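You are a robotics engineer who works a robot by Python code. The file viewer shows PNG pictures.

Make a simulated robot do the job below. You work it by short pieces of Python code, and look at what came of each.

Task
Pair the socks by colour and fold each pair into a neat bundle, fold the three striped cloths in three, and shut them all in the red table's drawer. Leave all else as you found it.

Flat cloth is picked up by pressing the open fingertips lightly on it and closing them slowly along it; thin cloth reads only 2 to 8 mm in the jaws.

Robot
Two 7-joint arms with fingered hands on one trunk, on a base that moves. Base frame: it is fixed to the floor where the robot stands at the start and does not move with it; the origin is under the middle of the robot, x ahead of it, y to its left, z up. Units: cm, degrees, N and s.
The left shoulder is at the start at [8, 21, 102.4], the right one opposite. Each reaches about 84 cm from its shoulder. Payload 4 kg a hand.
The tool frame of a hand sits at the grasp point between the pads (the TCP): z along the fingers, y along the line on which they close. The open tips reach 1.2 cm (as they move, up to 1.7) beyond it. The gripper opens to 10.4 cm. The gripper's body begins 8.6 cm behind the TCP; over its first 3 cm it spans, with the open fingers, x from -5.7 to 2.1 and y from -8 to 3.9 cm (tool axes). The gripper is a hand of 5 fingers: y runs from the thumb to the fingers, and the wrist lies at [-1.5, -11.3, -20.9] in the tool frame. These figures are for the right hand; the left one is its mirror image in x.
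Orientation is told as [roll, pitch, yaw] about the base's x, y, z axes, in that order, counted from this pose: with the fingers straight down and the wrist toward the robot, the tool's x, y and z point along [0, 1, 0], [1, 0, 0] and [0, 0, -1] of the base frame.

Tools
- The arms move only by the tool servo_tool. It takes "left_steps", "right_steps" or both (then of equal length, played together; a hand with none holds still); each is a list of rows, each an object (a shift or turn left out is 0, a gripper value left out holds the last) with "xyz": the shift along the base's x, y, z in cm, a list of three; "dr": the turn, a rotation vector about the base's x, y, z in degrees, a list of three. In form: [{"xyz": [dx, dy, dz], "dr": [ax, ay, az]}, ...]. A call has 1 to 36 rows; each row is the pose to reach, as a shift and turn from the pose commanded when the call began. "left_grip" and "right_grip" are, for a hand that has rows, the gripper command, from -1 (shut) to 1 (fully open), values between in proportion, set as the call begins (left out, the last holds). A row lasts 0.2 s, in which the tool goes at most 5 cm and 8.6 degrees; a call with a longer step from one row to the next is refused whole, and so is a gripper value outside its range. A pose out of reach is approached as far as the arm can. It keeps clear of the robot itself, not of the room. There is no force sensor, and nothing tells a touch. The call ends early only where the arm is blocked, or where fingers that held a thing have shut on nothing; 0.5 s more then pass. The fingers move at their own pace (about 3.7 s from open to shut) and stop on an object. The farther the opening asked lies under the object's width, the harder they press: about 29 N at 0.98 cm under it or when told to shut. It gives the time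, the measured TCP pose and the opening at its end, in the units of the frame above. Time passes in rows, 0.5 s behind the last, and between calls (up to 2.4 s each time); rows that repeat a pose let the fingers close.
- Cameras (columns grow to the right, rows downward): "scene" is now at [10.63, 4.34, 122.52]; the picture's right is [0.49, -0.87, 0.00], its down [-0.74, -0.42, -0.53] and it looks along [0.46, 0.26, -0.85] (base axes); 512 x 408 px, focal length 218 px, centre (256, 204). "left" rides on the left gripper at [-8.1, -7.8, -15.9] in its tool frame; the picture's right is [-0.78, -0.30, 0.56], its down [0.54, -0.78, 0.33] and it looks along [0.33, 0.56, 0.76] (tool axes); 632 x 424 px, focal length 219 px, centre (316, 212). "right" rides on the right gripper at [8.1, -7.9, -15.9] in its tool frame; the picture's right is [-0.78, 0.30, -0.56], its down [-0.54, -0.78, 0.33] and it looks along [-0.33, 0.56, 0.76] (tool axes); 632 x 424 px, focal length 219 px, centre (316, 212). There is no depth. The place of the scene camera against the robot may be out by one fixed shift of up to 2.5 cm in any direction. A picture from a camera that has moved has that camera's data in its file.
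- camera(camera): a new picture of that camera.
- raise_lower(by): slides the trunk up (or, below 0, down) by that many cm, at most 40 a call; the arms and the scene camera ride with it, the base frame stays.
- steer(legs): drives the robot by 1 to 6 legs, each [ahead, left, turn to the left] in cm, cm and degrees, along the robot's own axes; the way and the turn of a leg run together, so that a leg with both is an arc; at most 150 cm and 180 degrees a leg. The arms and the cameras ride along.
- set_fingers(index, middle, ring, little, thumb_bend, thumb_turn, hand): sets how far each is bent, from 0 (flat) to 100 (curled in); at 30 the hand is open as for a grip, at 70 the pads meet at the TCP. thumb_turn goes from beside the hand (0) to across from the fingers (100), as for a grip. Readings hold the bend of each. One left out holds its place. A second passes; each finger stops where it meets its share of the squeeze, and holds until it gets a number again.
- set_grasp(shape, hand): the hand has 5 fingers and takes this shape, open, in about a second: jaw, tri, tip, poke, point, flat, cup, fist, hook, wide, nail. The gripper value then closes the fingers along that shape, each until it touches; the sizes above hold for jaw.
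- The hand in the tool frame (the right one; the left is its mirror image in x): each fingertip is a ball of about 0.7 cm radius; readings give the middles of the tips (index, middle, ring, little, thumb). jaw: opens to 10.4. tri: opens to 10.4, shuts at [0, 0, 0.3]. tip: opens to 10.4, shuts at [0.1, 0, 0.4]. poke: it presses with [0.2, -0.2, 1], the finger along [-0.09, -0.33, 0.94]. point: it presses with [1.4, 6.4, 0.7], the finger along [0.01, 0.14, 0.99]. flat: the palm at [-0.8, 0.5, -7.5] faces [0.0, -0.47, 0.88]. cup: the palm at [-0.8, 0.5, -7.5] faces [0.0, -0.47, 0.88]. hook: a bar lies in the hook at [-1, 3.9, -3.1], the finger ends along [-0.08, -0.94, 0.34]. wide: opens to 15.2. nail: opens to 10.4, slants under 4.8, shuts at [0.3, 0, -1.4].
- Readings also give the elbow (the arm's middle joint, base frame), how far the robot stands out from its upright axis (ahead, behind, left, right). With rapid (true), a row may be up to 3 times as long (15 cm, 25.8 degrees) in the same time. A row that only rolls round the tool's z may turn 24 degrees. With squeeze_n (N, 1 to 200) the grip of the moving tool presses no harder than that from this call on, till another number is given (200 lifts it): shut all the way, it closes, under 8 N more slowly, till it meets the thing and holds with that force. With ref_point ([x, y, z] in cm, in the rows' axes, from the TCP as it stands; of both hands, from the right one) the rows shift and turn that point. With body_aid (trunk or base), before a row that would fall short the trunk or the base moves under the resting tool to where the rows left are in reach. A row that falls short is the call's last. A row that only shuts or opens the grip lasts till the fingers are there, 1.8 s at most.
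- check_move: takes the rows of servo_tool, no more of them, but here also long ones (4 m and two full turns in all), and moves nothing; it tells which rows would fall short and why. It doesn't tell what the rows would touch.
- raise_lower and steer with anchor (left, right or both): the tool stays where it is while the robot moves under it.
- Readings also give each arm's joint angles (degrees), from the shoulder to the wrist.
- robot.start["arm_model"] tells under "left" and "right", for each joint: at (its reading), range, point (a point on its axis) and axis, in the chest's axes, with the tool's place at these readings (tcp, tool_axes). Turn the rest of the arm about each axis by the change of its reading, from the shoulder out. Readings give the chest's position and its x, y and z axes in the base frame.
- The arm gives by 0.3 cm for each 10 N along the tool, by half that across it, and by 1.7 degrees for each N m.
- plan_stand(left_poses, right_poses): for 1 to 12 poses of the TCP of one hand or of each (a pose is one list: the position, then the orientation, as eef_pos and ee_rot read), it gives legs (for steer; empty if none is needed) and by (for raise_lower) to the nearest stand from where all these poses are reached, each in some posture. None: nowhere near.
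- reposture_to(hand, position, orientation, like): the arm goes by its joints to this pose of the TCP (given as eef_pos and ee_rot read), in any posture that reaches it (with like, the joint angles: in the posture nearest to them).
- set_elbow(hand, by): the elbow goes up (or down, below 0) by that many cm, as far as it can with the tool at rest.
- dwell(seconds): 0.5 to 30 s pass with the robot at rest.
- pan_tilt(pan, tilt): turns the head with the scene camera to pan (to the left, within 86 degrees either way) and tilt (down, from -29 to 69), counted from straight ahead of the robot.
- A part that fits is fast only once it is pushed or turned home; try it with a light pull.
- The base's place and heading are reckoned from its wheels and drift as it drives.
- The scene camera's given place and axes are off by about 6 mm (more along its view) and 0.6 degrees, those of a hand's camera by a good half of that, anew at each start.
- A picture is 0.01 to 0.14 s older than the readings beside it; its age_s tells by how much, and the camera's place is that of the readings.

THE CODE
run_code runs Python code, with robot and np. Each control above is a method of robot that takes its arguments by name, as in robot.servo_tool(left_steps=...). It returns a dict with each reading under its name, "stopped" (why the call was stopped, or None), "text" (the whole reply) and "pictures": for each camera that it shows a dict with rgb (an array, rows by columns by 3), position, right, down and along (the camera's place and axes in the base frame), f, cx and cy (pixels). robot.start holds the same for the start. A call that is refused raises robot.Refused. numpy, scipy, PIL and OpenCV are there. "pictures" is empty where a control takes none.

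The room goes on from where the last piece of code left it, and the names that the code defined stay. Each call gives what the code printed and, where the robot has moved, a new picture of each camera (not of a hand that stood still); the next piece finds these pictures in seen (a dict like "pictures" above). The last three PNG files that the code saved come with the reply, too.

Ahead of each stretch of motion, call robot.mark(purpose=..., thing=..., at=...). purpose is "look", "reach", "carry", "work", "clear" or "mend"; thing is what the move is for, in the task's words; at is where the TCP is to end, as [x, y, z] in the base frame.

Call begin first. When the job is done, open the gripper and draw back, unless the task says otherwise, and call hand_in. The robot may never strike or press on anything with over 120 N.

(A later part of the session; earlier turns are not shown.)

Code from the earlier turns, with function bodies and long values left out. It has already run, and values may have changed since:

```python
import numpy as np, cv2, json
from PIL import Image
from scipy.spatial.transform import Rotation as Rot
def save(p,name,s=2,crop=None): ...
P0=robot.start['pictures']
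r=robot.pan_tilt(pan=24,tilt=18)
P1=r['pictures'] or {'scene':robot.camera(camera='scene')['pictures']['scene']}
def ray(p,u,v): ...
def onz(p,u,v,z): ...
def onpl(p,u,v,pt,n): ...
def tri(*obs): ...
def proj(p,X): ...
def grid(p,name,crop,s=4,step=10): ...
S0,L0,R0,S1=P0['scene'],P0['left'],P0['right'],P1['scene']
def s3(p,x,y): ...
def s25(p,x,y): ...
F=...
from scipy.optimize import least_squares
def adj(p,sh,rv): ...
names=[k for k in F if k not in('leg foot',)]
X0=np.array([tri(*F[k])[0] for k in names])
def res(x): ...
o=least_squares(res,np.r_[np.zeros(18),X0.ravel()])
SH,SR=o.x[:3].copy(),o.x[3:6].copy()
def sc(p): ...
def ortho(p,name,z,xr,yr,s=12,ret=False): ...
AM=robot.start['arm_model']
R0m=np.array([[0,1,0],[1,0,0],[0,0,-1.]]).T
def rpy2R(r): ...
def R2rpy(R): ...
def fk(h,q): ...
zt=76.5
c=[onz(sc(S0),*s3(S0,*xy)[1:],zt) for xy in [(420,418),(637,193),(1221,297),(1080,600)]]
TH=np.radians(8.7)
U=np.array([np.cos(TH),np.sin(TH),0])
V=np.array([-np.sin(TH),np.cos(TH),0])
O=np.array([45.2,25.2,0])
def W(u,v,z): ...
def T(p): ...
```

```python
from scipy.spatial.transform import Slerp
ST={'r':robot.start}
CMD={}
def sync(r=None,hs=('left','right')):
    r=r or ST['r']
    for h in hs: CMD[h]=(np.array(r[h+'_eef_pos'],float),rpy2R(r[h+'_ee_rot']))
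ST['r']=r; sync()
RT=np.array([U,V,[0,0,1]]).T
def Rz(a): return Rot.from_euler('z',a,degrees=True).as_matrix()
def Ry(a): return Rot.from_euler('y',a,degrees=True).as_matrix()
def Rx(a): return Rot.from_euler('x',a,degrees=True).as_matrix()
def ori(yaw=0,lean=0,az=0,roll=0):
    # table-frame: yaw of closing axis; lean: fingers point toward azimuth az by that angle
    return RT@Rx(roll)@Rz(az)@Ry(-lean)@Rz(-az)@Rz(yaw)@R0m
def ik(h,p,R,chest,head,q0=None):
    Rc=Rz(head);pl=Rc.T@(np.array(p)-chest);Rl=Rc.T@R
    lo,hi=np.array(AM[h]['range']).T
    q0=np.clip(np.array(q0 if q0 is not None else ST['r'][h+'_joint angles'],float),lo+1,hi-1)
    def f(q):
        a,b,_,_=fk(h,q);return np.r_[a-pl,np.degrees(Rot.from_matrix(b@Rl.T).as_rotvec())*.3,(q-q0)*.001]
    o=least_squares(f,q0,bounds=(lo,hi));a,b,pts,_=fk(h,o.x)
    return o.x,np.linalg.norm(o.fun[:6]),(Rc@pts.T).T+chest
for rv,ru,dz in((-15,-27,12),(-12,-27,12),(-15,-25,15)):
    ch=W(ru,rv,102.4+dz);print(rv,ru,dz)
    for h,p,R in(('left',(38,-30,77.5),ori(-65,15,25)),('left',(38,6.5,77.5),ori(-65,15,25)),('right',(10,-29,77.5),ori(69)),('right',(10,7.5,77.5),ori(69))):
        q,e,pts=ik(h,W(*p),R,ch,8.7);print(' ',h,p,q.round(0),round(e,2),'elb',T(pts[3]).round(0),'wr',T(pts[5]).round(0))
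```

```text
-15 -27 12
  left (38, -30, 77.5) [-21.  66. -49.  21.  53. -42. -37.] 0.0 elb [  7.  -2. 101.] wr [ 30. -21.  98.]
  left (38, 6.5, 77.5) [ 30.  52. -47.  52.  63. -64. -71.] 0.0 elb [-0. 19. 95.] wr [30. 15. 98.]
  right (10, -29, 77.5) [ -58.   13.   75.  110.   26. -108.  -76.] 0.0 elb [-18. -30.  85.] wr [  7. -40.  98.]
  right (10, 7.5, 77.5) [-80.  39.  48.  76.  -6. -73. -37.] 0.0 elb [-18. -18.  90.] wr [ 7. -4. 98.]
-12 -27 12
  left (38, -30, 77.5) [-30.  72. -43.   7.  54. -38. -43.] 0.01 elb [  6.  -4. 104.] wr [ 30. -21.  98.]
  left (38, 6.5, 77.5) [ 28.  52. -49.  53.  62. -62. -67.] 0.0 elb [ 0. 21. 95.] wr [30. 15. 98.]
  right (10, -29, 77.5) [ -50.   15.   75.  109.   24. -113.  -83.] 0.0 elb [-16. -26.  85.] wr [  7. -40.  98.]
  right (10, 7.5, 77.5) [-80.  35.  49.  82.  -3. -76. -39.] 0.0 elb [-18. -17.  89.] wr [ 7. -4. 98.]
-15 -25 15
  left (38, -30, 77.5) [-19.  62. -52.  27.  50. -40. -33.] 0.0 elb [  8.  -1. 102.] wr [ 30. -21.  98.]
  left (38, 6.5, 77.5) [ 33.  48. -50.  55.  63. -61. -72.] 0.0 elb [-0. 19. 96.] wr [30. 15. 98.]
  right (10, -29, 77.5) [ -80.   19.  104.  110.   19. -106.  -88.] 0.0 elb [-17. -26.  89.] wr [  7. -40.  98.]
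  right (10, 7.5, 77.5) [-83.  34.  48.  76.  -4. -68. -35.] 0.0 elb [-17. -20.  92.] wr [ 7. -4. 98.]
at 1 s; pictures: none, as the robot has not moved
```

```python
def upd(r,hs=('left','right')):
    ST['r']=r; 
    if hs: sync(r,hs)
    return r
def brief(r=None):
    r=r or ST['r']
    print('t',r['t'],'stopped',r['stopped'],'base',T(list(r['robot x, y, heading'][:2])+[0])[:2],r['robot x, y, heading'][2],'chest z',r['chest position'][2])
    for h in('left','right'):
        R=RT.T@rpy2R(r[h+'_ee_rot'])
        print(' ',h,T(r[h+'_eef_pos']),'cmd',T(CMD[h][0]),'rpy',R2rpy(R).round(1),'w',r[h+'_grip_width'],'elb',T(r[h+'_elbow']).round(0),'q',np.array(r[h+'_joint angles']).round(0))
def leg_to(u,v,hd=8.7):
    x,y,h=ST['r']['robot x, y, heading'];d=W(u,v,0)-[x,y,0];th=hd-h
    l=Rz(-(h+th/2))@d/np.sinc(np.radians(th)/2/np.pi)
    return [float(l[0]),float(l[1]),float(th)]
def drive(u,v,hd=8.7,**k):
    r=upd(robot.steer(legs=[leg_to(u,v,hd)],**k));return r
def scn(p=None):
    p=p or robot.camera(camera='scene')['pictures']['scene']
    return adj(p,Rz(ST['r']['robot x, y, heading'][2])@SH,SR)
def cam(n): return robot.camera(camera=n)['pictures'][n]
def top(p,name,z=77,ur=(-10,55),vr=(-45,45),s=14,marks=(),ret=False):
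    us=np.arange(ur[1],ur[0],-1/s);vs=np.arange(vr[1],vr[0],-1/s)
    A,B=np.meshgrid(us,vs,indexing='ij');X=O+A[...,None]*U+B[...,None]*V+np.array([0,0,z])
    uv=proj(p,X).astype(np.float32)
    a=cv2.remap(np.asarray(p['rgb']).astype(np.uint8),uv[...,0],uv[...,1],cv2.INTER_CUBIC)
    a[((X-p['position'])@p['along'])<0]=0
    if ret: return a
    b=a.copy();xs=range(int(np.ceil(ur[0]/5)*5),int(ur[1])+1,5);ys=range(int(np.ceil(vr[0]/5)*5),int(vr[1])+1,5)
    for x in xs: cv2.line(b,(0,int((ur[1]-x)*s)),(a.shape[1],int((ur[1]-x)*s)),(255,255,255),1)
    for y in ys: cv2.line(b,(int((vr[1]-y)*s),0),(int((vr[1]-y)*s),a.shape[0]),(255,255,255),1)
    a=cv2.addWeighted(a,.78,b,.22,0)
    for x in xs: cv2.putText(a,str(x),(2,int((ur[1]-x)*s)+4),0,.45,(0,255,0),1)
    for y in ys: cv2.putText(a,str(y),(int((vr[1]-y)*s)-8,12),0,.45,(0,255,0),1)
    for m in marks: cv2.circle(a,(int((vr[1]-m[1])*s),int((ur[1]-m[0])*s)),4,(255,0,255),-1)
    Image.fromarray(a).save(name)
robot.mark(purpose="reach",thing="grey sock",at=list(W(14,-20,94)))
upd(robot.raise_lower(by=14))
r=drive(-26,-17);brief();print(r['stands out'])
r=upd(robot.pan_tilt(pan=8,tilt=45))
S2=scn(r['pictures']['scene']);top(S2,'a.png')
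```

```text
t 6.1 stopped None base [-26.59 -16.52] 8.5 chest z 116.43
  left [ 5.71 11.94 91.82] cmd [ 5.71 11.94 91.82] rpy [0.  0.1 0.2] w 10.36 elb [-21.   9.  87.] q [  97.   12.  -64.  142.   30. -110.  -10.]
  right [ 16.64 -19.83  94.42] cmd [ 16.64 -19.83  94.42] rpy [-0.1  0.1  0.1] w 10.36 elb [-15. -19.  93.] q [-76.  42.  50. 116. -45. -98.  -2.]
[50.0, 27.0, 35.0, 29.0]
Traceback (most recent call last):
  File "code8", line 41, in <module>
    S2=scn(r['pictures']['scene']);top(S2,'a.png')
           ~~~~~~~~~~~~~^^^^^^^^^
KeyError: 'scene'
at 7 s; pictures: scene, right, left
```

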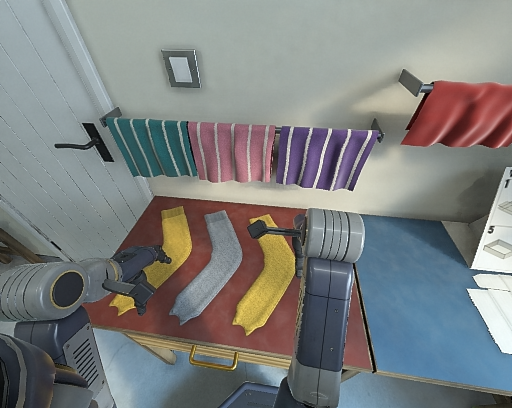

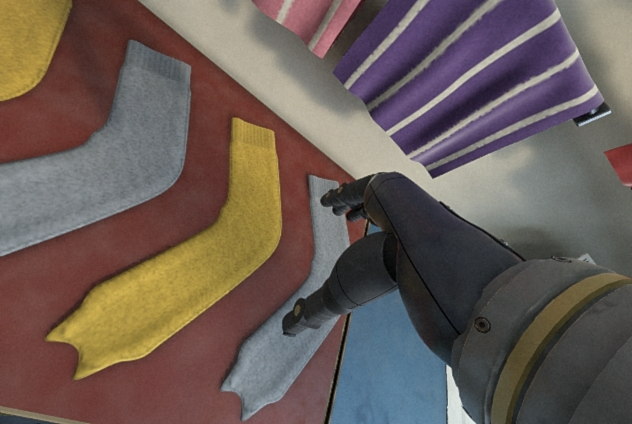

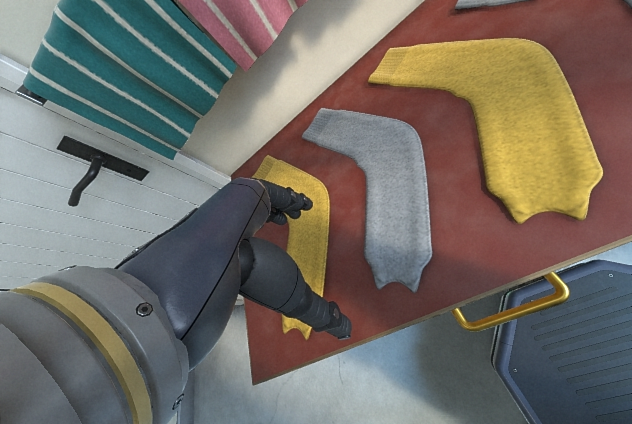

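```python
S2,L2,R2=seen['scene'],seen['left'],seen['right']
save(S2,'a.png',4,(60,90,420,400));save(L2,'b.png',2.5);save(R2,'c.png',2.5)
```

```text
at 7 s; pictures: a.png, b.png, c.png
```

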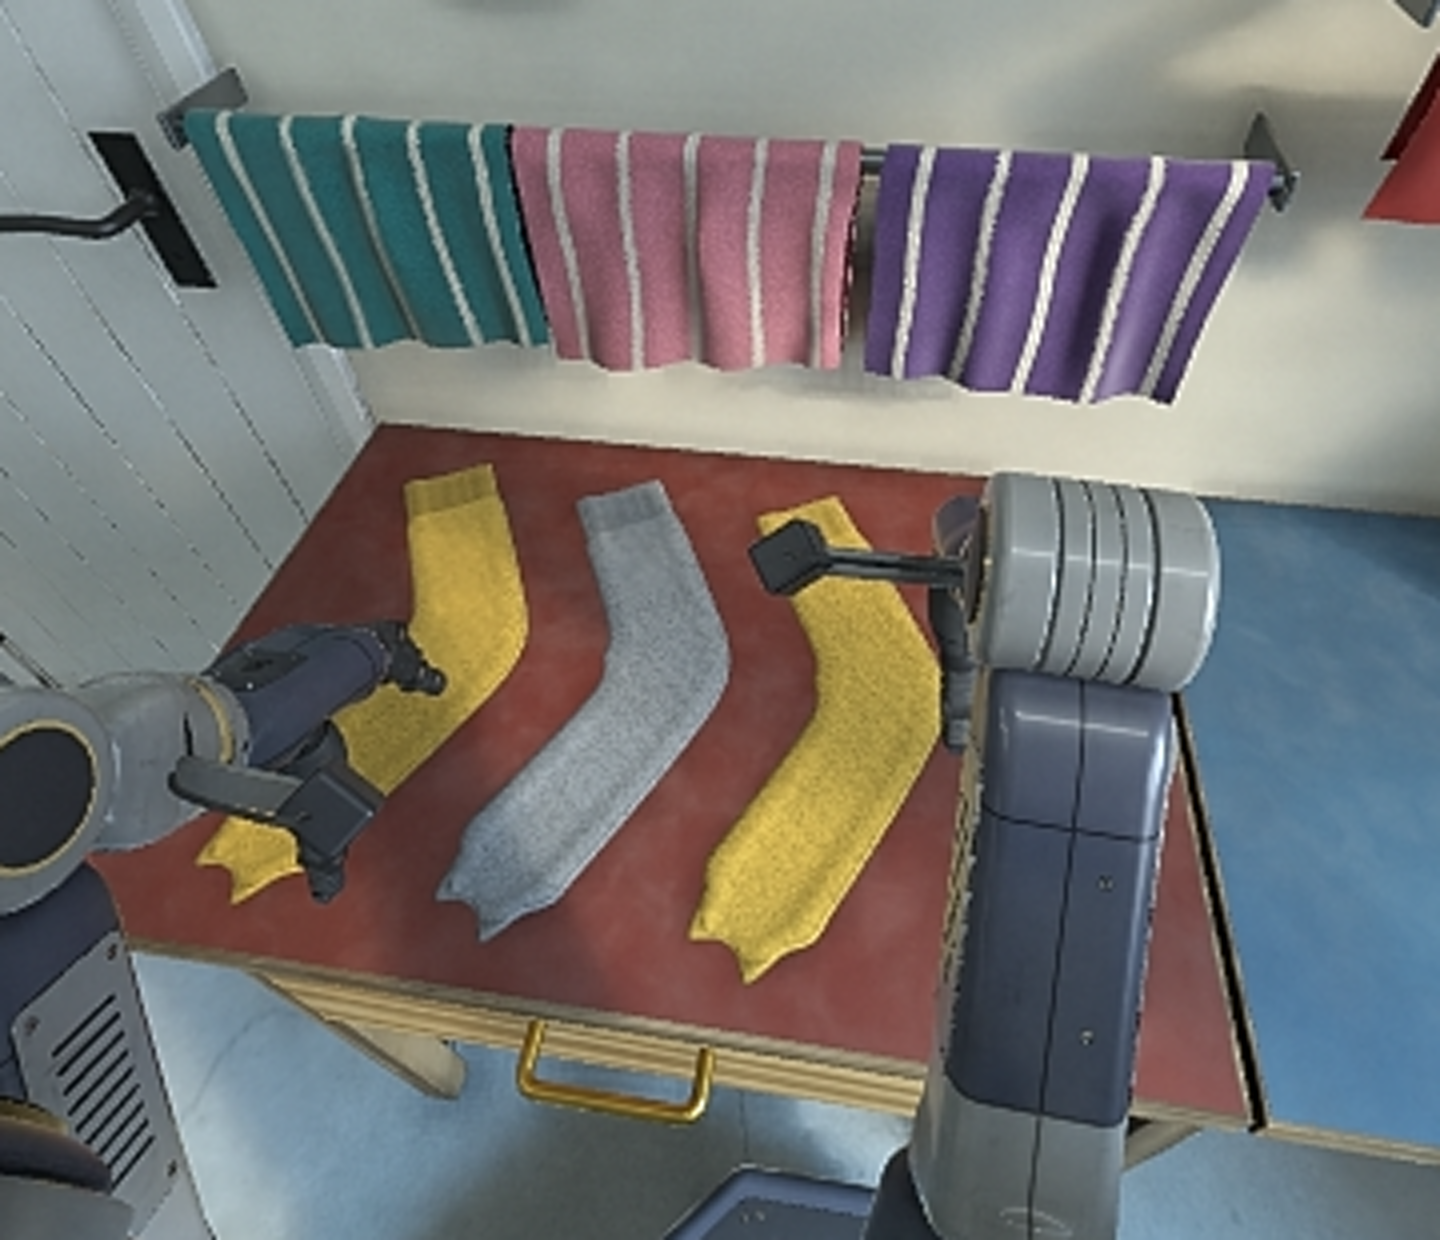

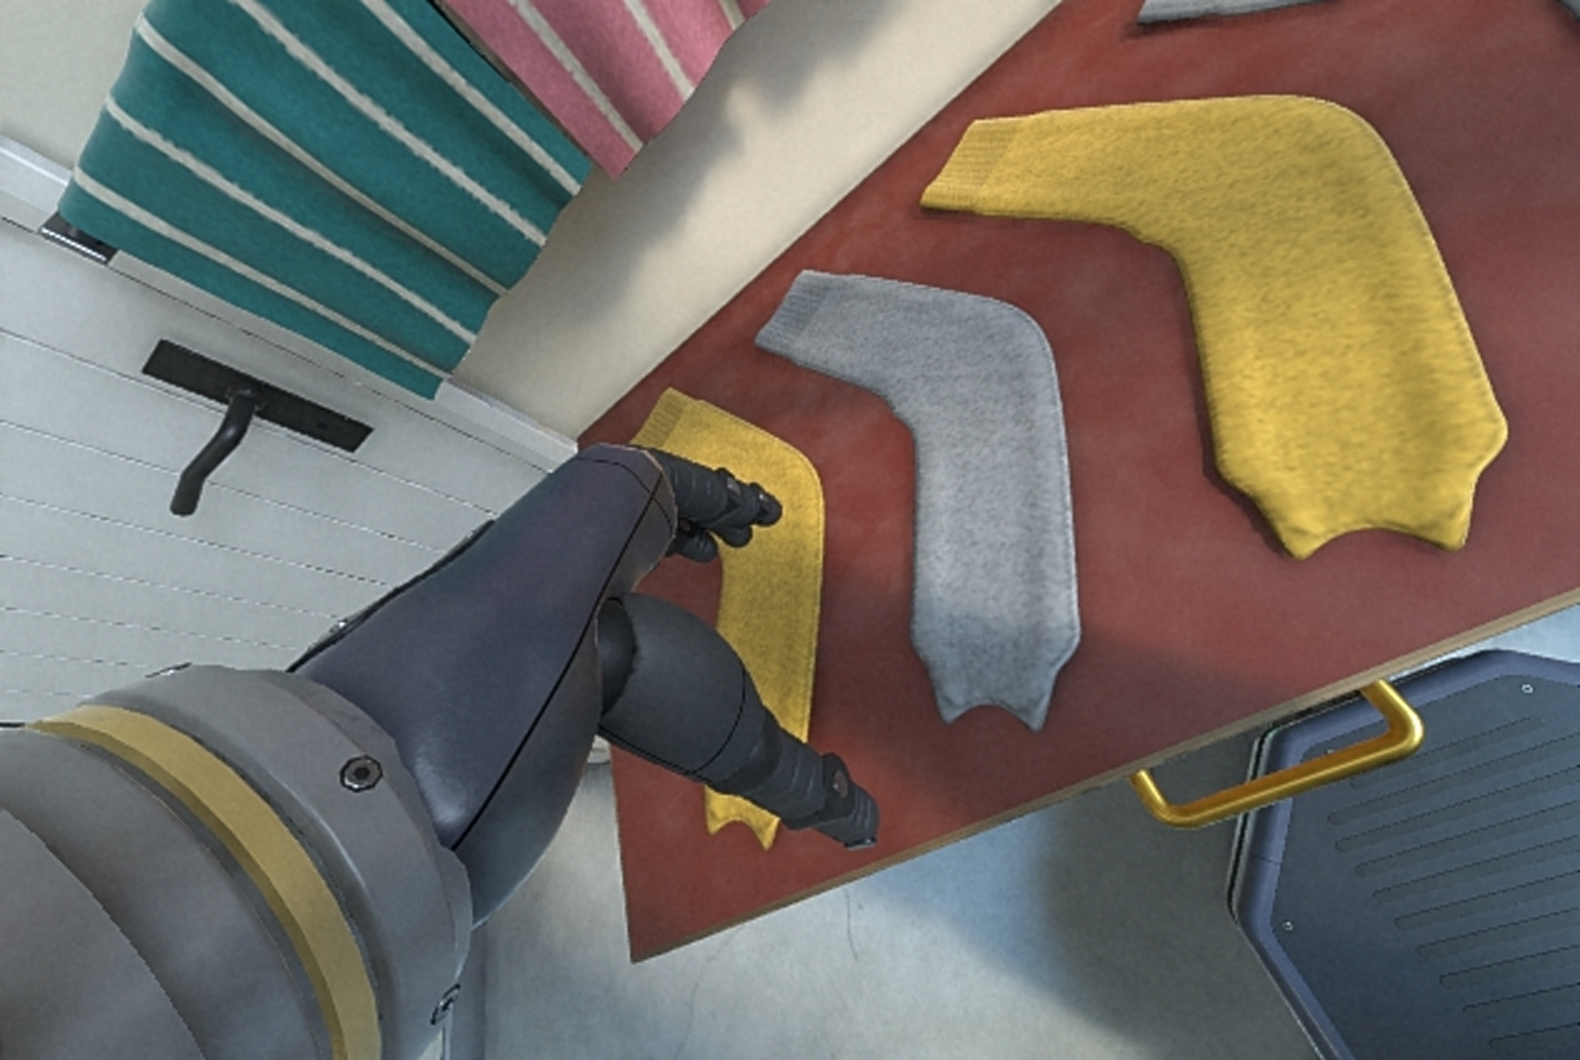

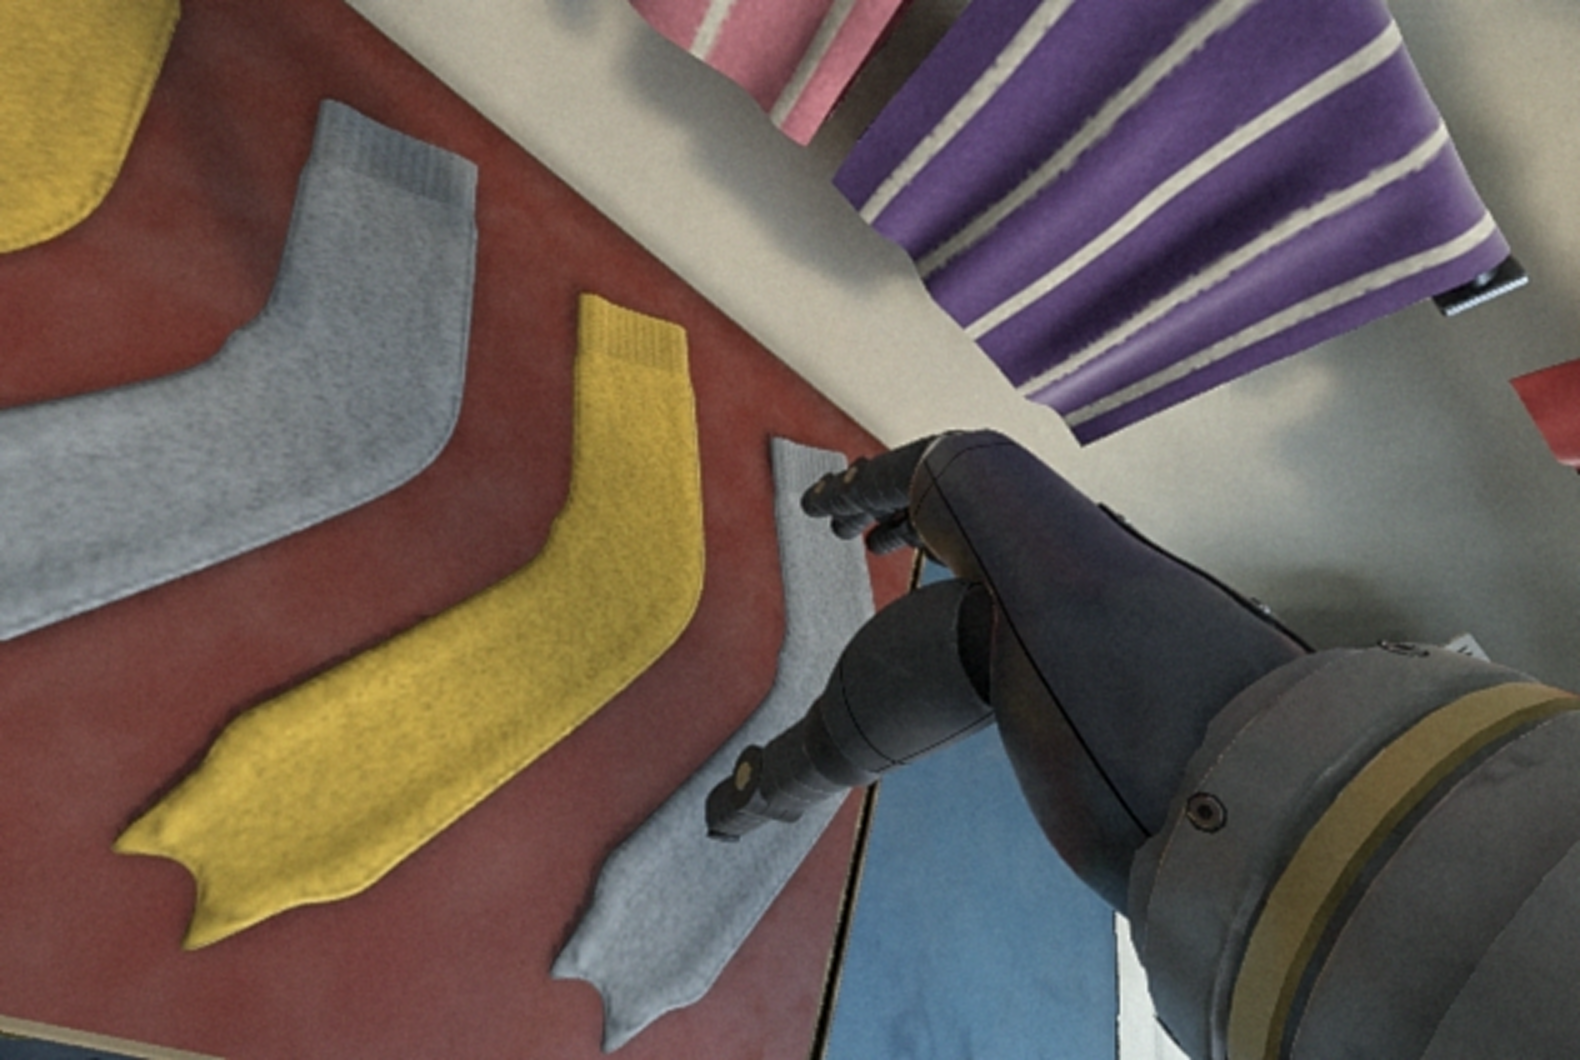

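```python
def s4(x,y): return (S2,60+x/4-.375,90+y/4-.375)
def add(k,*o): F.setdefault(k,[]).extend(o)
F.pop('leg foot',None)
add('y2 spikeL',s4(690,938),s25(L2,1300,558),s25(R2,113,850))
add('y2 spikeR',s4(748,985),s25(L2,1464,548),s25(R2,186,949))
add('g1 spikeL',s4(436,897),s25(L2,947,724),s3(S0,668,441),s3(S1,603,1026))
add('g1 spikeR',s4(483,942),s25(L2,1038,730),s3(S0,699,467),s3(S1,637,1058))
add('y1 spikeL',s4(196,863),s25(L2,711,834),s3(S0,517,403),s3(S1,442,985))
add('y1 spikeR',s4(233,904),s25(L2,767,849),s3(S0,541,425),s3(S1,462,1012))
add('g2 spikeL',s25(R2,551,976),s25(R0,704,383),s3(S1,1016,1131))
add('g2 spikeR',s25(R2,607,1052),s25(R0,770,464),s3(S1,1080,1177))
add('g1 cuffL',s4(577,499),s25(L2,755,342),s25(R2,325,99))
add('g1 cuffR',s4(659,481),s25(L2,804,270),s25(R2,477,164),s3(S0,840,246),s3(S1,777,792))
add('y2 cuffL',s4(757,517),s25(L2,920,203),s25(R2,582,293))
add('y2 cuffR',s4(835,496),s25(L2,975,121),s25(R2,686,327),s3(S0,976,272),s3(S1,902,809))
add('g2 cuffL',s25(R2,772,436),s25(L2,1138,20))
add('table back L',s4(381,422),s25(L2,578,438))
add('table front L',s25(L2,633,962))
add('teal BL',s4(294,345),s25(L2,434,399))
add('pink BL',s4(558,358),s25(L2,617,178))
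add('pink BR',s4(838,367),s25(R2,806,146),s3(S0,1021,106),s3(S1,906,696))
add('purple BL',s4(866,371),s25(R2,832,182),s3(S0,1042,111),s3(S1,923,697))
add('purple BR',s4(1172,405),s25(R2,1082,446))
add('purple TR',s4(1273,166),s25(R2,1508,250),s3(S1,1168,565))
add('teal TL',s4(186,116),s25(L2,58,208),s3(S1,553,542))
add('handle L bend',s4(526,1090),s25(L2,1176,816))
add('handle R bend',s4(697,1112),s25(L2,1412,738))
add('handle L root',s4(536,1025));add('handle R root',s4(706,1052))
names=list(F);X0=np.array([tri(*F[k])[0] for k in names])
def mount(p,x):
    B=np.array([p['right'],p['down'],p['along']]).T
    return adj(p,B@x[:3],x[3:6])
def drift(p,d):
    q=dict(p);R=Rz(d[2]);c=W(-26,-17,0)
    for k in('right','down','along'): q[k]=R@np.array(p[k])
    q['position']=R@(np.array(p['position'])-c)+c+[d[0],d[1],0];return q
def res(x):
    sh=x[:3];ms,ml,mr,d=x[3:9],x[9:15],x[15:21],x[21:24]
    cams={id(S0):drift(adj(mount(S0,ms),sh,[0,0,0]),d),id(S1):drift(adj(mount(S1,ms),sh,[0,0,0]),d),id(L0):drift(mount(L0,ml),d),id(R0):drift(mount(R0,mr),d),
      id(S2):adj(mount(S2,ms),Rz(8.5)@sh,[0,0,0]),id(L2):mount(L2,ml),id(R2):mount(R2,mr)}
    X=x[24:].reshape(-1,3);r=[]
    for k,Xi in zip(names,X):
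        for p,u,v in F[k]: r+=list((proj(cams[id(p)],Xi)-[u,v])/.6)
    r+=list(sh/1.5)+list(ms[:3]/.4)+list(ms[3:]/.4)+list(ml[:3]/.2)+list(ml[3:]/.25)+list(mr[:3]/.2)+list(mr[3:]/.25)+list(d/.7)
    return np.array(r)
o=least_squares(res,np.r_[np.zeros(24),X0.ravel()],loss='soft_l1')
print(o.x[:24].reshape(8,3),o.cost,np.std(o.fun))
for k,Xi in zip(names,o.x[24:].reshape(-1,3)):print(k,T(Xi))
CAL=o.x[:24].copy()
def fix(p,n):
    if n=='scene': return adj(mount(p,CAL[3:9]),Rz(ST['r']['robot x, y, heading'][2])@CAL[:3],[0,0,0])
    return mount(p,CAL[9:15] if n=='left' else CAL[15:21])
def cam(n): return fix(robot.camera(camera=n)['pictures'][n],n)
top(fix(R2,'right'),'a.png',77);top(fix(S2,'scene'),'b.png',77)
```

```text
[[-0.7   0.56 -0.84]
 [-0.43 -0.41 -0.73]
 [ 0.47 -0.2   0.81]
 [ 0.2  -0.06 -0.23]
 [ 0.07  0.2  -0.28]
 [-0.19 -0.24  0.02]
 [-0.01 -0.34  0.02]
 [-0.22 -0.05  0.06]] 41.963084883123074 0.6346201022894612
y2 spikeL [ 3.5  -5.08 77.8 ]
y2 spikeR [ 1.36 -9.11 77.79]
handle R root [-0.49 -6.3  67.4 ]
handle R bend [-4.02 -6.02 67.62]
handle L root [-0.59  5.87 67.49]
handle L bend [-4.04  5.39 67.47]
drawer RB [ -0.05 -27.36  55.33]
drawer RT [ -1.04 -26.75  73.64]
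table back L [47.85 37.79 77.17]
table back R [ 48.55 -38.72  76.83]
table front L [-1.31 37.69 77.45]
teal BL [40.   35.86 93.45]
pink BL [40.1  12.36 94.25]
purple BR [ 39.79 -36.03  94.71]
g1 cuffL [38.74 13.29 78.26]
y2 cuffL [38.68 -3.8  78.29]
g2 cuffL [ 38.82 -21.    78.05]
g1 spikeL [ 3.53 12.07 77.82]
g1 spikeR [ 1.55  8.04 77.64]
y1 spikeL [ 3.57 29.2  77.72]
y1 spikeR [ 1.5  25.18 77.8 ]
g2 spikeL [  3.47 -22.31  77.8 ]
g2 spikeR [  1.41 -26.41  77.67]
g1 cuffR [42.97  6.52 77.64]
y2 cuffR [ 43.06 -10.68  77.59]
pink BR [ 40.   -10.75  95.69]
purple BL [ 39.97 -12.84  95.4 ]
purple TR [ 40.64 -36.81 113.32]
teal TL [ 40.29  35.7  113.17]
at 7 s; pictures: a.png, b.png
```

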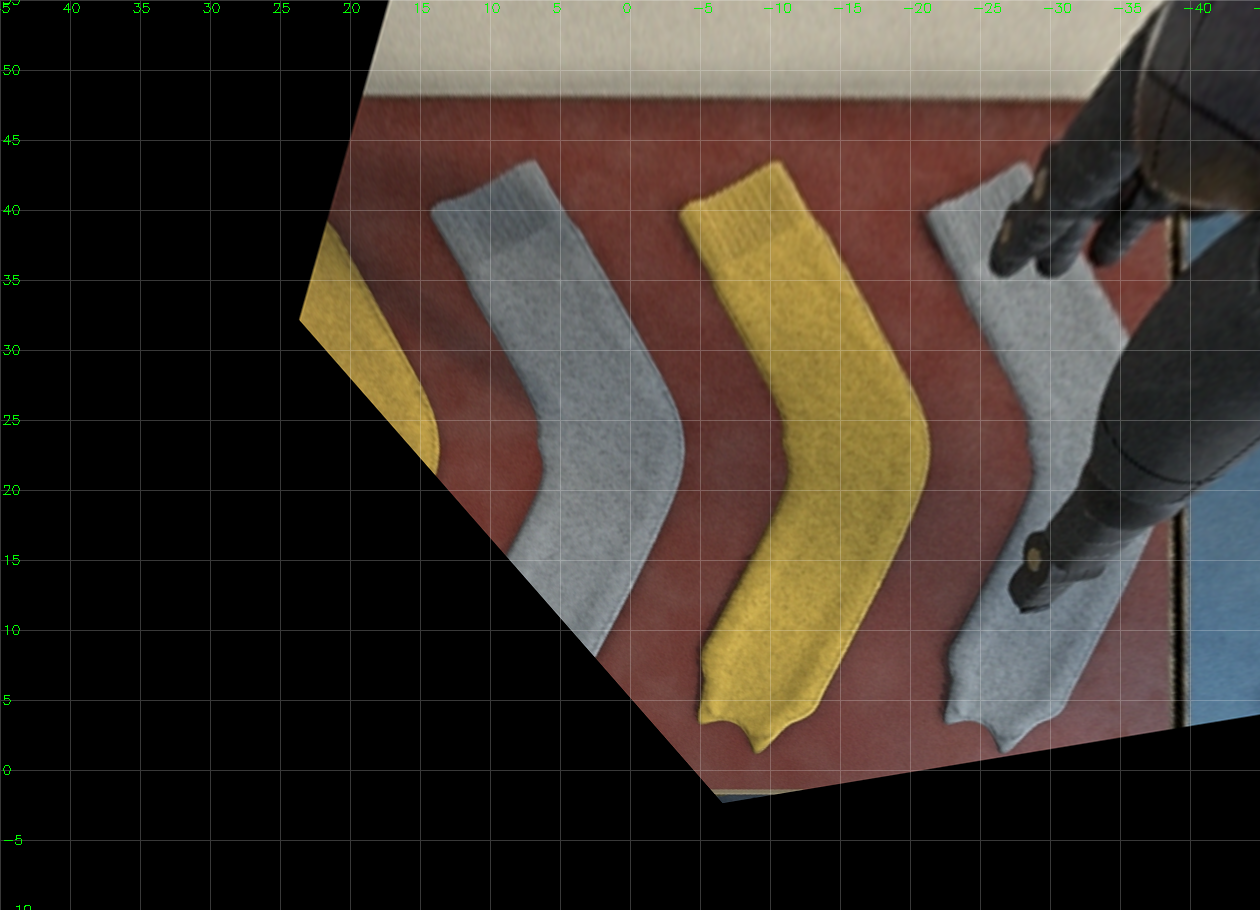

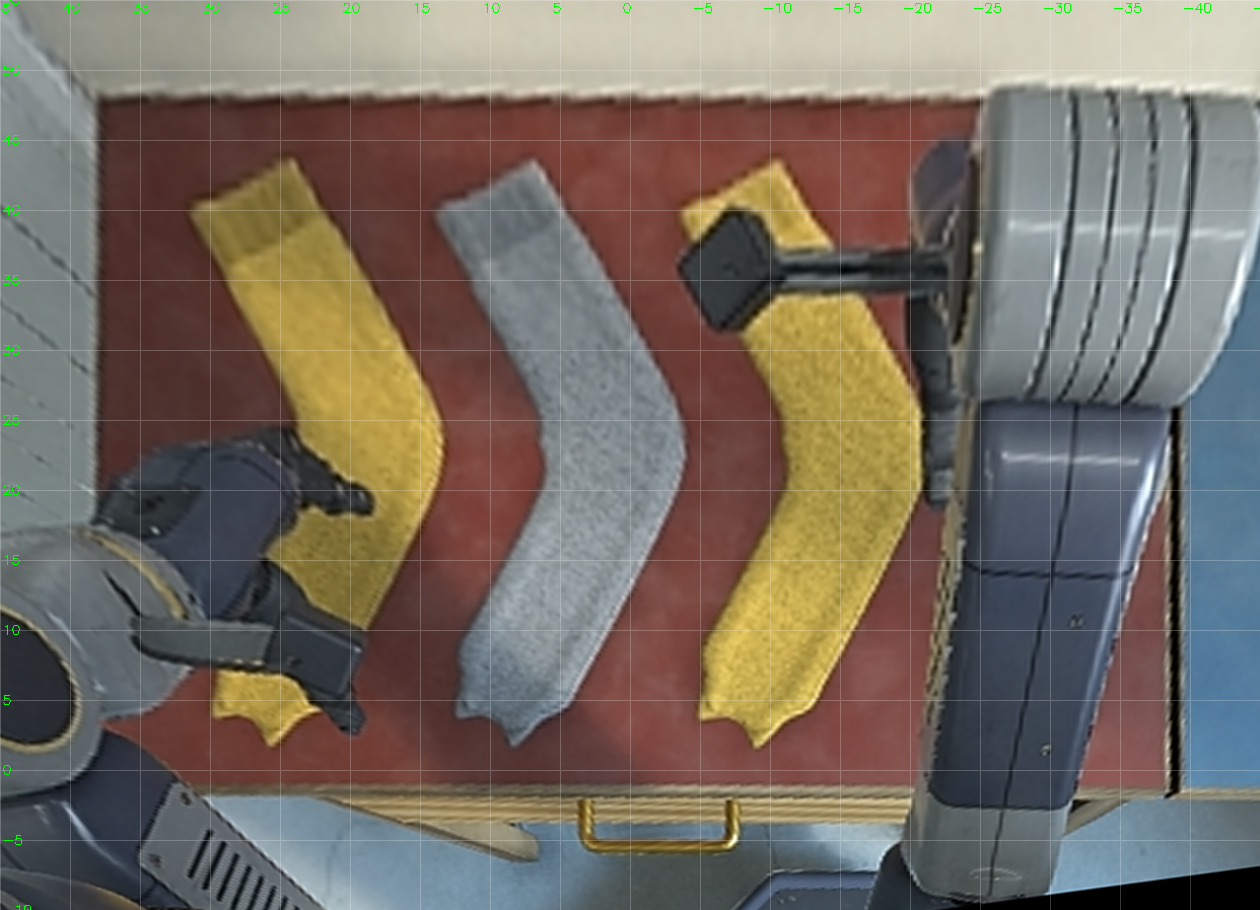

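```python
from scipy.interpolate import PchipInterpolator
def ang(Ra,Rb): return np.degrees(np.linalg.norm(Rot.from_matrix(Rb@Ra.T).as_rotvec()))
def plan(wp,vmax=3.5,wmax=6.5,n=None,ease=True,hold=0):
    # wp: {hand:[(table pos,R or None),...]} same count per hand -> {hand:[(base pos,R)]}
    Ps={};Rs={}
    for h,l in wp.items():
        Ps[h]=[CMD[h][0]];Rs[h]=[CMD[h][1]]
        for p,R in l:
            Ps[h].append(Ps[h][-1] if p is None else W(*p));Rs[h].append(Rs[h][-1] if R is None else R)
    m=len(next(iter(Ps.values())))
    d=[max([1e-3]+[max(np.linalg.norm(Ps[h][i+1]-Ps[h][i])/vmax,ang(Rs[h][i],Rs[h][i+1])/wmax) for h in wp]) for i in range(m-1)]
    t=np.r_[0,np.cumsum(d)]
    if n is None: n=int(np.ceil(t[-1]+(2 if ease else 0)))
    if ease and n>=4:
        w=np.ones(n);w[0]=w[-1]=.35;w[1]=w[-2]=.75
    else: w=np.ones(n)
    s=np.minimum(np.cumsum(w)/w.sum()*t[-1],t[-1])
    out={}
    for h in wp:
        P=PchipInterpolator(t,np.array(Ps[h]))(s) if m>2 else np.array([Ps[h][0]+(Ps[h][1]-Ps[h][0])*x/t[-1] for x in s])
        R=Slerp(t,Rot.from_matrix(np.array(Rs[h])))(s).as_matrix()
        out[h]=list(zip(P,R));out[h]+=[out[h][-1]]*hold
    return out
def rows(h,l):
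    p0,R0_=CMD[h]
    return [{'xyz':[float(x) for x in p-p0],'dr':[float(x) for x in np.degrees(Rot.from_matrix(R@R0_.T).as_rotvec())]} for p,R in l]
def chk(pl):
    r=robot.check_move(**{h+'_steps':rows(h,l) for h,l in pl.items()});print(r['text']);return r
def gw(w): return float(np.clip(2*w/10.4-1,-1,1))
def run(pl,lg=None,rg=None,quiet=False,**k):
    a={h+'_steps':rows(h,l) for h,l in pl.items()}
    if lg is not None:a['left_grip']=lg
    if rg is not None:a['right_grip']=rg
    r=robot.servo_tool(**a,**k);ST['r']=r
    for h,l in pl.items(): CMD[h]=l[-1]
    bad=r['stopped'] or any(np.linalg.norm(np.array(r[h+'_eef_pos'])-CMD[h][0])>1.0 for h in pl)
    if bad:
        print('!!',r['text']);sync(r,list(pl))
    if not quiet or bad: brief(r)
    if bad: raise RuntimeError('move fell short')
    return r
def tips(h,r=None):
    r=r or ST['r'];R=rpy2R(r[h+'_ee_rot'])
    return np.array([T(np.array(r[h+'_eef_pos'])+R@np.array(t)) for t in r[h+'_fingertips']])
sync()
RLc=ori(-63,8,27);RRt=ori(64)
pl=plan({'left':[((26,-6,90),ori(-35,5,27)),((37,-26.4,82),RLc)],'right':[((10,-25,90),ori(35)),((7.2,-26.2,82),RRt)]})
print(len(pl['left']));chk(pl)
```

```text
17
every row is in reach
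left fingertips at the last pose, as now bent (base frame): [[88.6, -0.4, 81.7], [90.1, 0.5, 81.8], [91.4, 1.3, 82.5], [92.3, 2.3, 84.6], [82.3, 9.4, 81.9]]
right fingertips at the last pose, as now bent (base frame): [[57.4, 6.0, 81.8], [59.0, 5.6, 81.6], [60.6, 5.1, 82.0], [62.0, 4.4, 83.9], [54.5, -5.4, 81.8]]
at 7 s; pictures: scene
```

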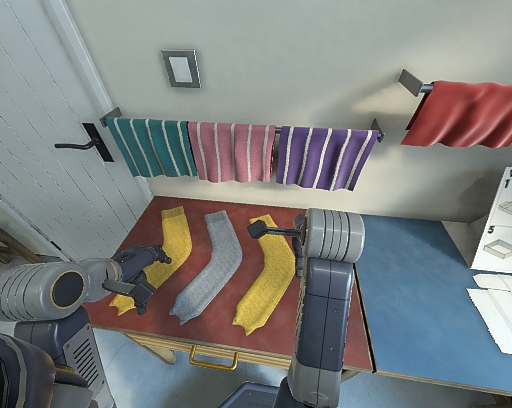

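```python
robot.mark(purpose="reach",thing="grey sock",at=list(W(37,-26.4,79)))
pl=plan({'left':[((25,-8,88),ori(-38,6,27)),((37,-26.4,81),RLc)],'right':[((10,-25,88),ori(40)),((7.2,-26.2,81),RRt)]})
r=run(pl,lg=gw(4.6),rg=gw(4.6))
print(r['left_fingertips'],r['right_fingertips']);print(tips('left'),tips('right'))
```

```text
t 12.0 stopped None base [-26.59 -16.52] 8.5 chest z 116.47
  left [ 36.98 -26.44  81.09] cmd [ 37.  -26.4  81. ] rpy [  8.1  -0.2 -63.1] w 4.62 elb [  8.   3. 101.] q [ -6.  62. -56.  42.  58. -52. -30.]
  right [  7.16 -26.36  81.08] cmd [  7.2 -26.2  81. ] rpy [ 0.1  0.1 64. ] w 4.59 elb [-21. -47.  88.] q [-80. -17.  68. 122.  42. -86. -39.]
[[-0.59, 2.97, 0.36], [1.12, 2.89, 0.33], [2.66, 3.02, 0.04], [4.14, 3.21, -1.2], [-0.03, -3.04, 0.17]] [[0.58, 2.98, 0.39], [-1.05, 3.01, 0.37], [-2.67, 3.1, 0.01], [-4.31, 3.26, -1.18], [-0.07, -3.06, 0.35]]
[[ 37.85 -29.33  80.66]
 [ 39.31 -28.49  80.93]
 [ 40.7  -27.94  81.44]
 [ 41.93 -27.52  82.87]
 [ 35.6  -23.73  80.91]] [[  7.94 -23.42  80.69]
 [  9.42 -24.11  80.7 ]
 [ 10.91 -24.74  81.06]
 [ 12.46 -25.31  82.25]
 [  5.88 -29.14  80.74]]
at 12 s; pictures: scene, right, left
```

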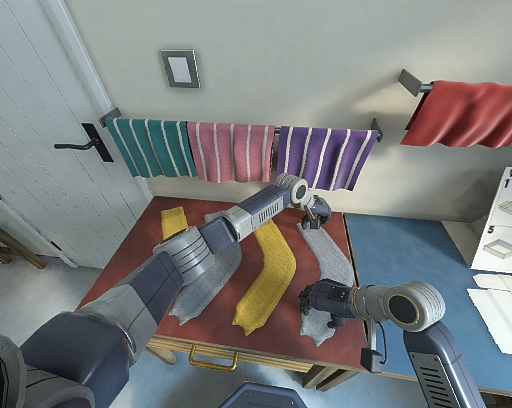

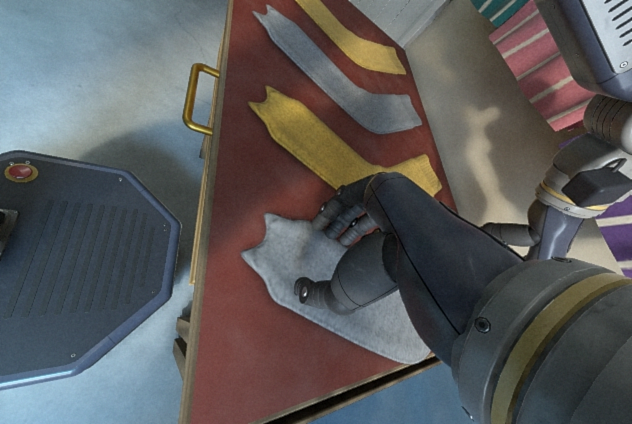

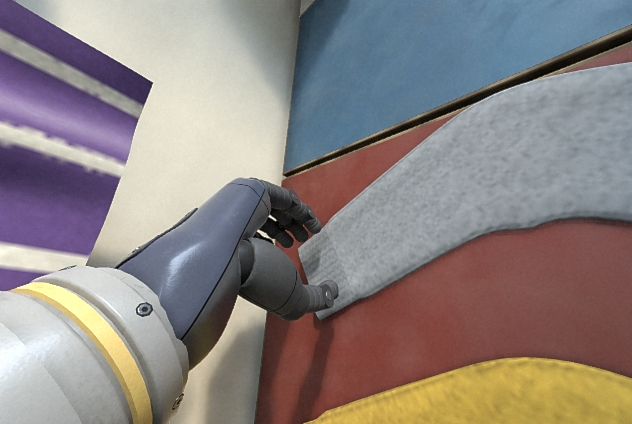

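```python
L3,R3=fix(seen['left'],'left'),fix(seen['right'],'right')
R2f,L2f=fix(R2,'right'),fix(L2,'left')
grid(R3,'a.png',(170,0,450,330),4);grid(L3,'b.png',(250,150,400,350),5)
```

```text
at 12 s; pictures: a.png, b.png
```

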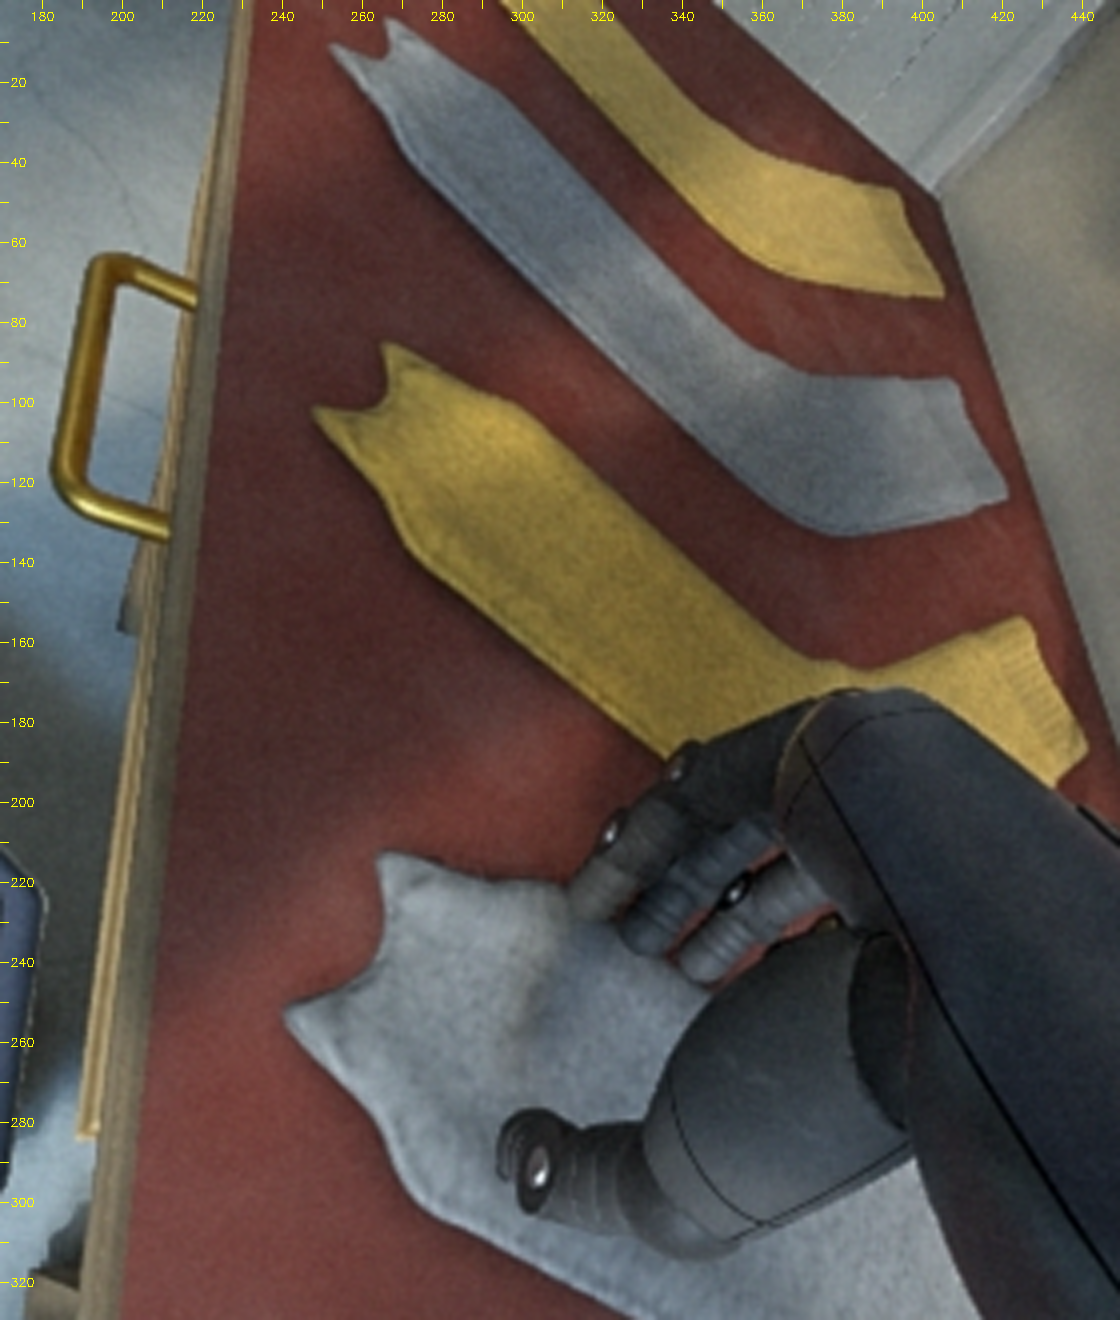

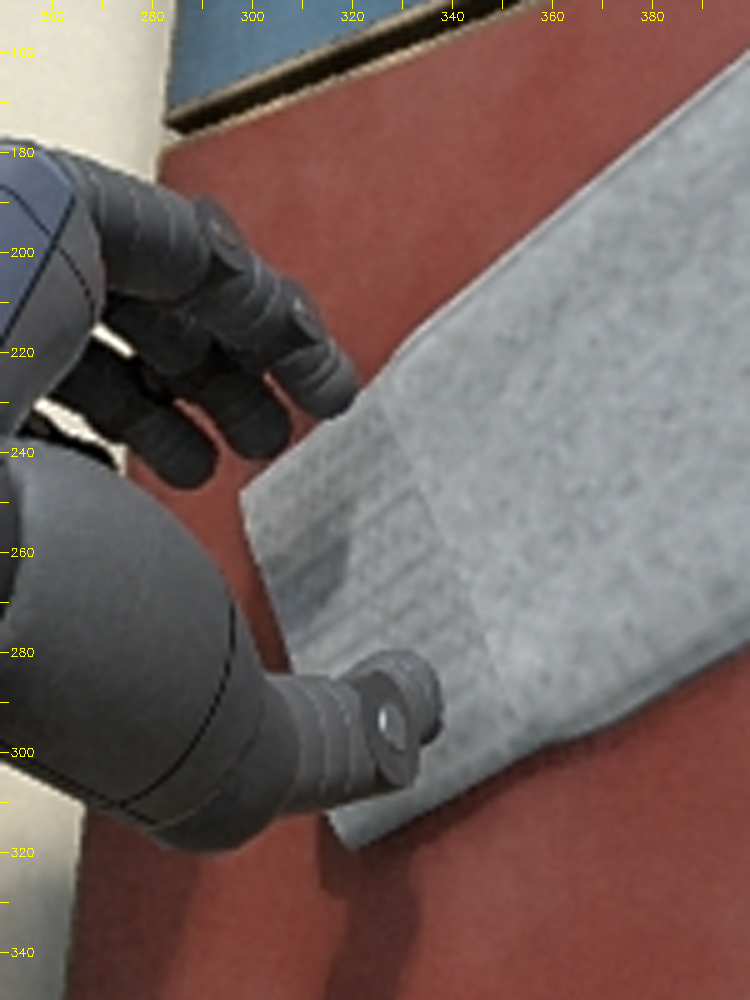

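```python
def tt(*o): x,e=tri(*o);return T(x),e
print(tt((R3,239.6,253.5),s25(R2f,607,1052)))
print(tt((R3,263.6,212.5),s25(R2f,551,976)))
print(tt((R3,247.2,101),s25(R2f,186,949),s25(L2f,1464,548)))
print(tt((R3,264.8,85),s25(R2f,113,850),s25(L2f,1300,558)))
print(tt((L3,320,319.3),s25(R2f,772,436)))
print(tt((L3,297.3,248),s25(R2f,846,455)))
for z in (77,77.3,77.6): print(z,T(onz(R3,207,260,z)),T(onz(R3,227,50,z)),T(onz(L2f,*s25(L2f,1300,697)[1:],z)),T(onz(L3,282,178.5,z)),T(onz(L3,266,320,z)))
```

```text
(array([  1.36, -26.06,  78.15]), [0.2, 0.2])
(array([  3.39, -22.06,  78.19]), [0.18, 0.18])
(array([ 1.33, -9.03, 78.16]), [0.17, 0.16, 0.01])
(array([ 3.41, -5.06, 77.97]), [0.16, 0.12, 0.09])
(array([ 38.52, -20.71,  78.41]), [0.01, 0.01])
(array([ 42.25, -27.6 ,  78.35]), [0.12, 0.12])
77 [ -1.08 -26.34  77.  ] [-1.24 -0.83 77.  ] [-1.13 -1.75 77.  ] [ 48.43 -38.74  77.  ] [ 48.49 -19.13  77.  ]
77.3 [ -1.12 -26.39  77.3 ] [-1.28 -1.26 77.3 ] [-1.14 -1.7  77.3 ] [ 48.04 -38.51  77.3 ] [ 48.1  -19.21  77.3 ]
77.6 [ -1.17 -26.44  77.6 ] [-1.32 -1.69 77.6 ] [-1.15 -1.65 77.6 ] [ 47.65 -38.27  77.6 ] [ 47.71 -19.29  77.6 ]
at 12 s; pictures: none, as the robot has not moved
```

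```python
pl=plan({'left':[((36.6,-26.2,78.8),None)],'right':[((7.2,-26.0,78.8),None)]},n=4)
r=run(pl)
print(r['left_fingertips'],r['right_fingertips']);print(tips('left'),tips('right'))
def zoom(hs=('left','right'),name='a.png',crop=(220,150,420,360),s=3.5):
    ims=[cv2.resize(np.asarray(robot.camera(camera=h)['pictures'][h]['rgb']).astype(np.uint8)[crop[1]:crop[3],crop[0]:crop[2]],None,fx=s,fy=s,interpolation=cv2.INTER_CUBIC) for h in hs]
    Image.fromarray(np.hstack(ims)).save(name)
zoom()
```

```text
t 13.3 stopped None base [-26.59 -16.52] 8.5 chest z 116.55
  left [ 36.59 -26.34  79.33] cmd [ 36.6 -26.2  78.8] rpy [  8.2  -0.8 -63.1] w 4.65 elb [  8.   4. 101.] q [ -6.  60. -58.  41.  59. -49. -31.]
  right [  7.08 -26.08  79.27] cmd [  7.2 -26.   78.8] rpy [-0.  -0.1 63.9] w 4.65 elb [-22. -49.  89.] q [-78. -20.  63. 119.  43. -80. -39.]
[[-0.52, 3.04, 0.42], [1.12, 2.89, 0.33], [2.66, 3.02, 0.04], [4.14, 3.21, -1.2], [-0.03, -3.04, 0.17]] [[0.55, 2.83, 0.4], [-1.07, 2.86, 0.35], [-2.67, 3.1, 0.01], [-4.31, 3.26, -1.18], [0.07, -3.3, 0.32]]
[[ 37.56 -29.26  78.88]
 [ 38.93 -28.39  79.2 ]
 [ 40.3  -27.83  79.71]
 [ 41.53 -27.4   81.15]
 [ 35.21 -23.63  79.12]] [[  7.83 -23.3   78.87]
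 [  9.3  -23.98  78.92]
 [ 10.84 -24.47  79.27]
 [ 12.38 -25.05  80.46]
 [  5.56 -29.01  78.94]]
at 13 s; pictures: scene, right, left, a.png
```

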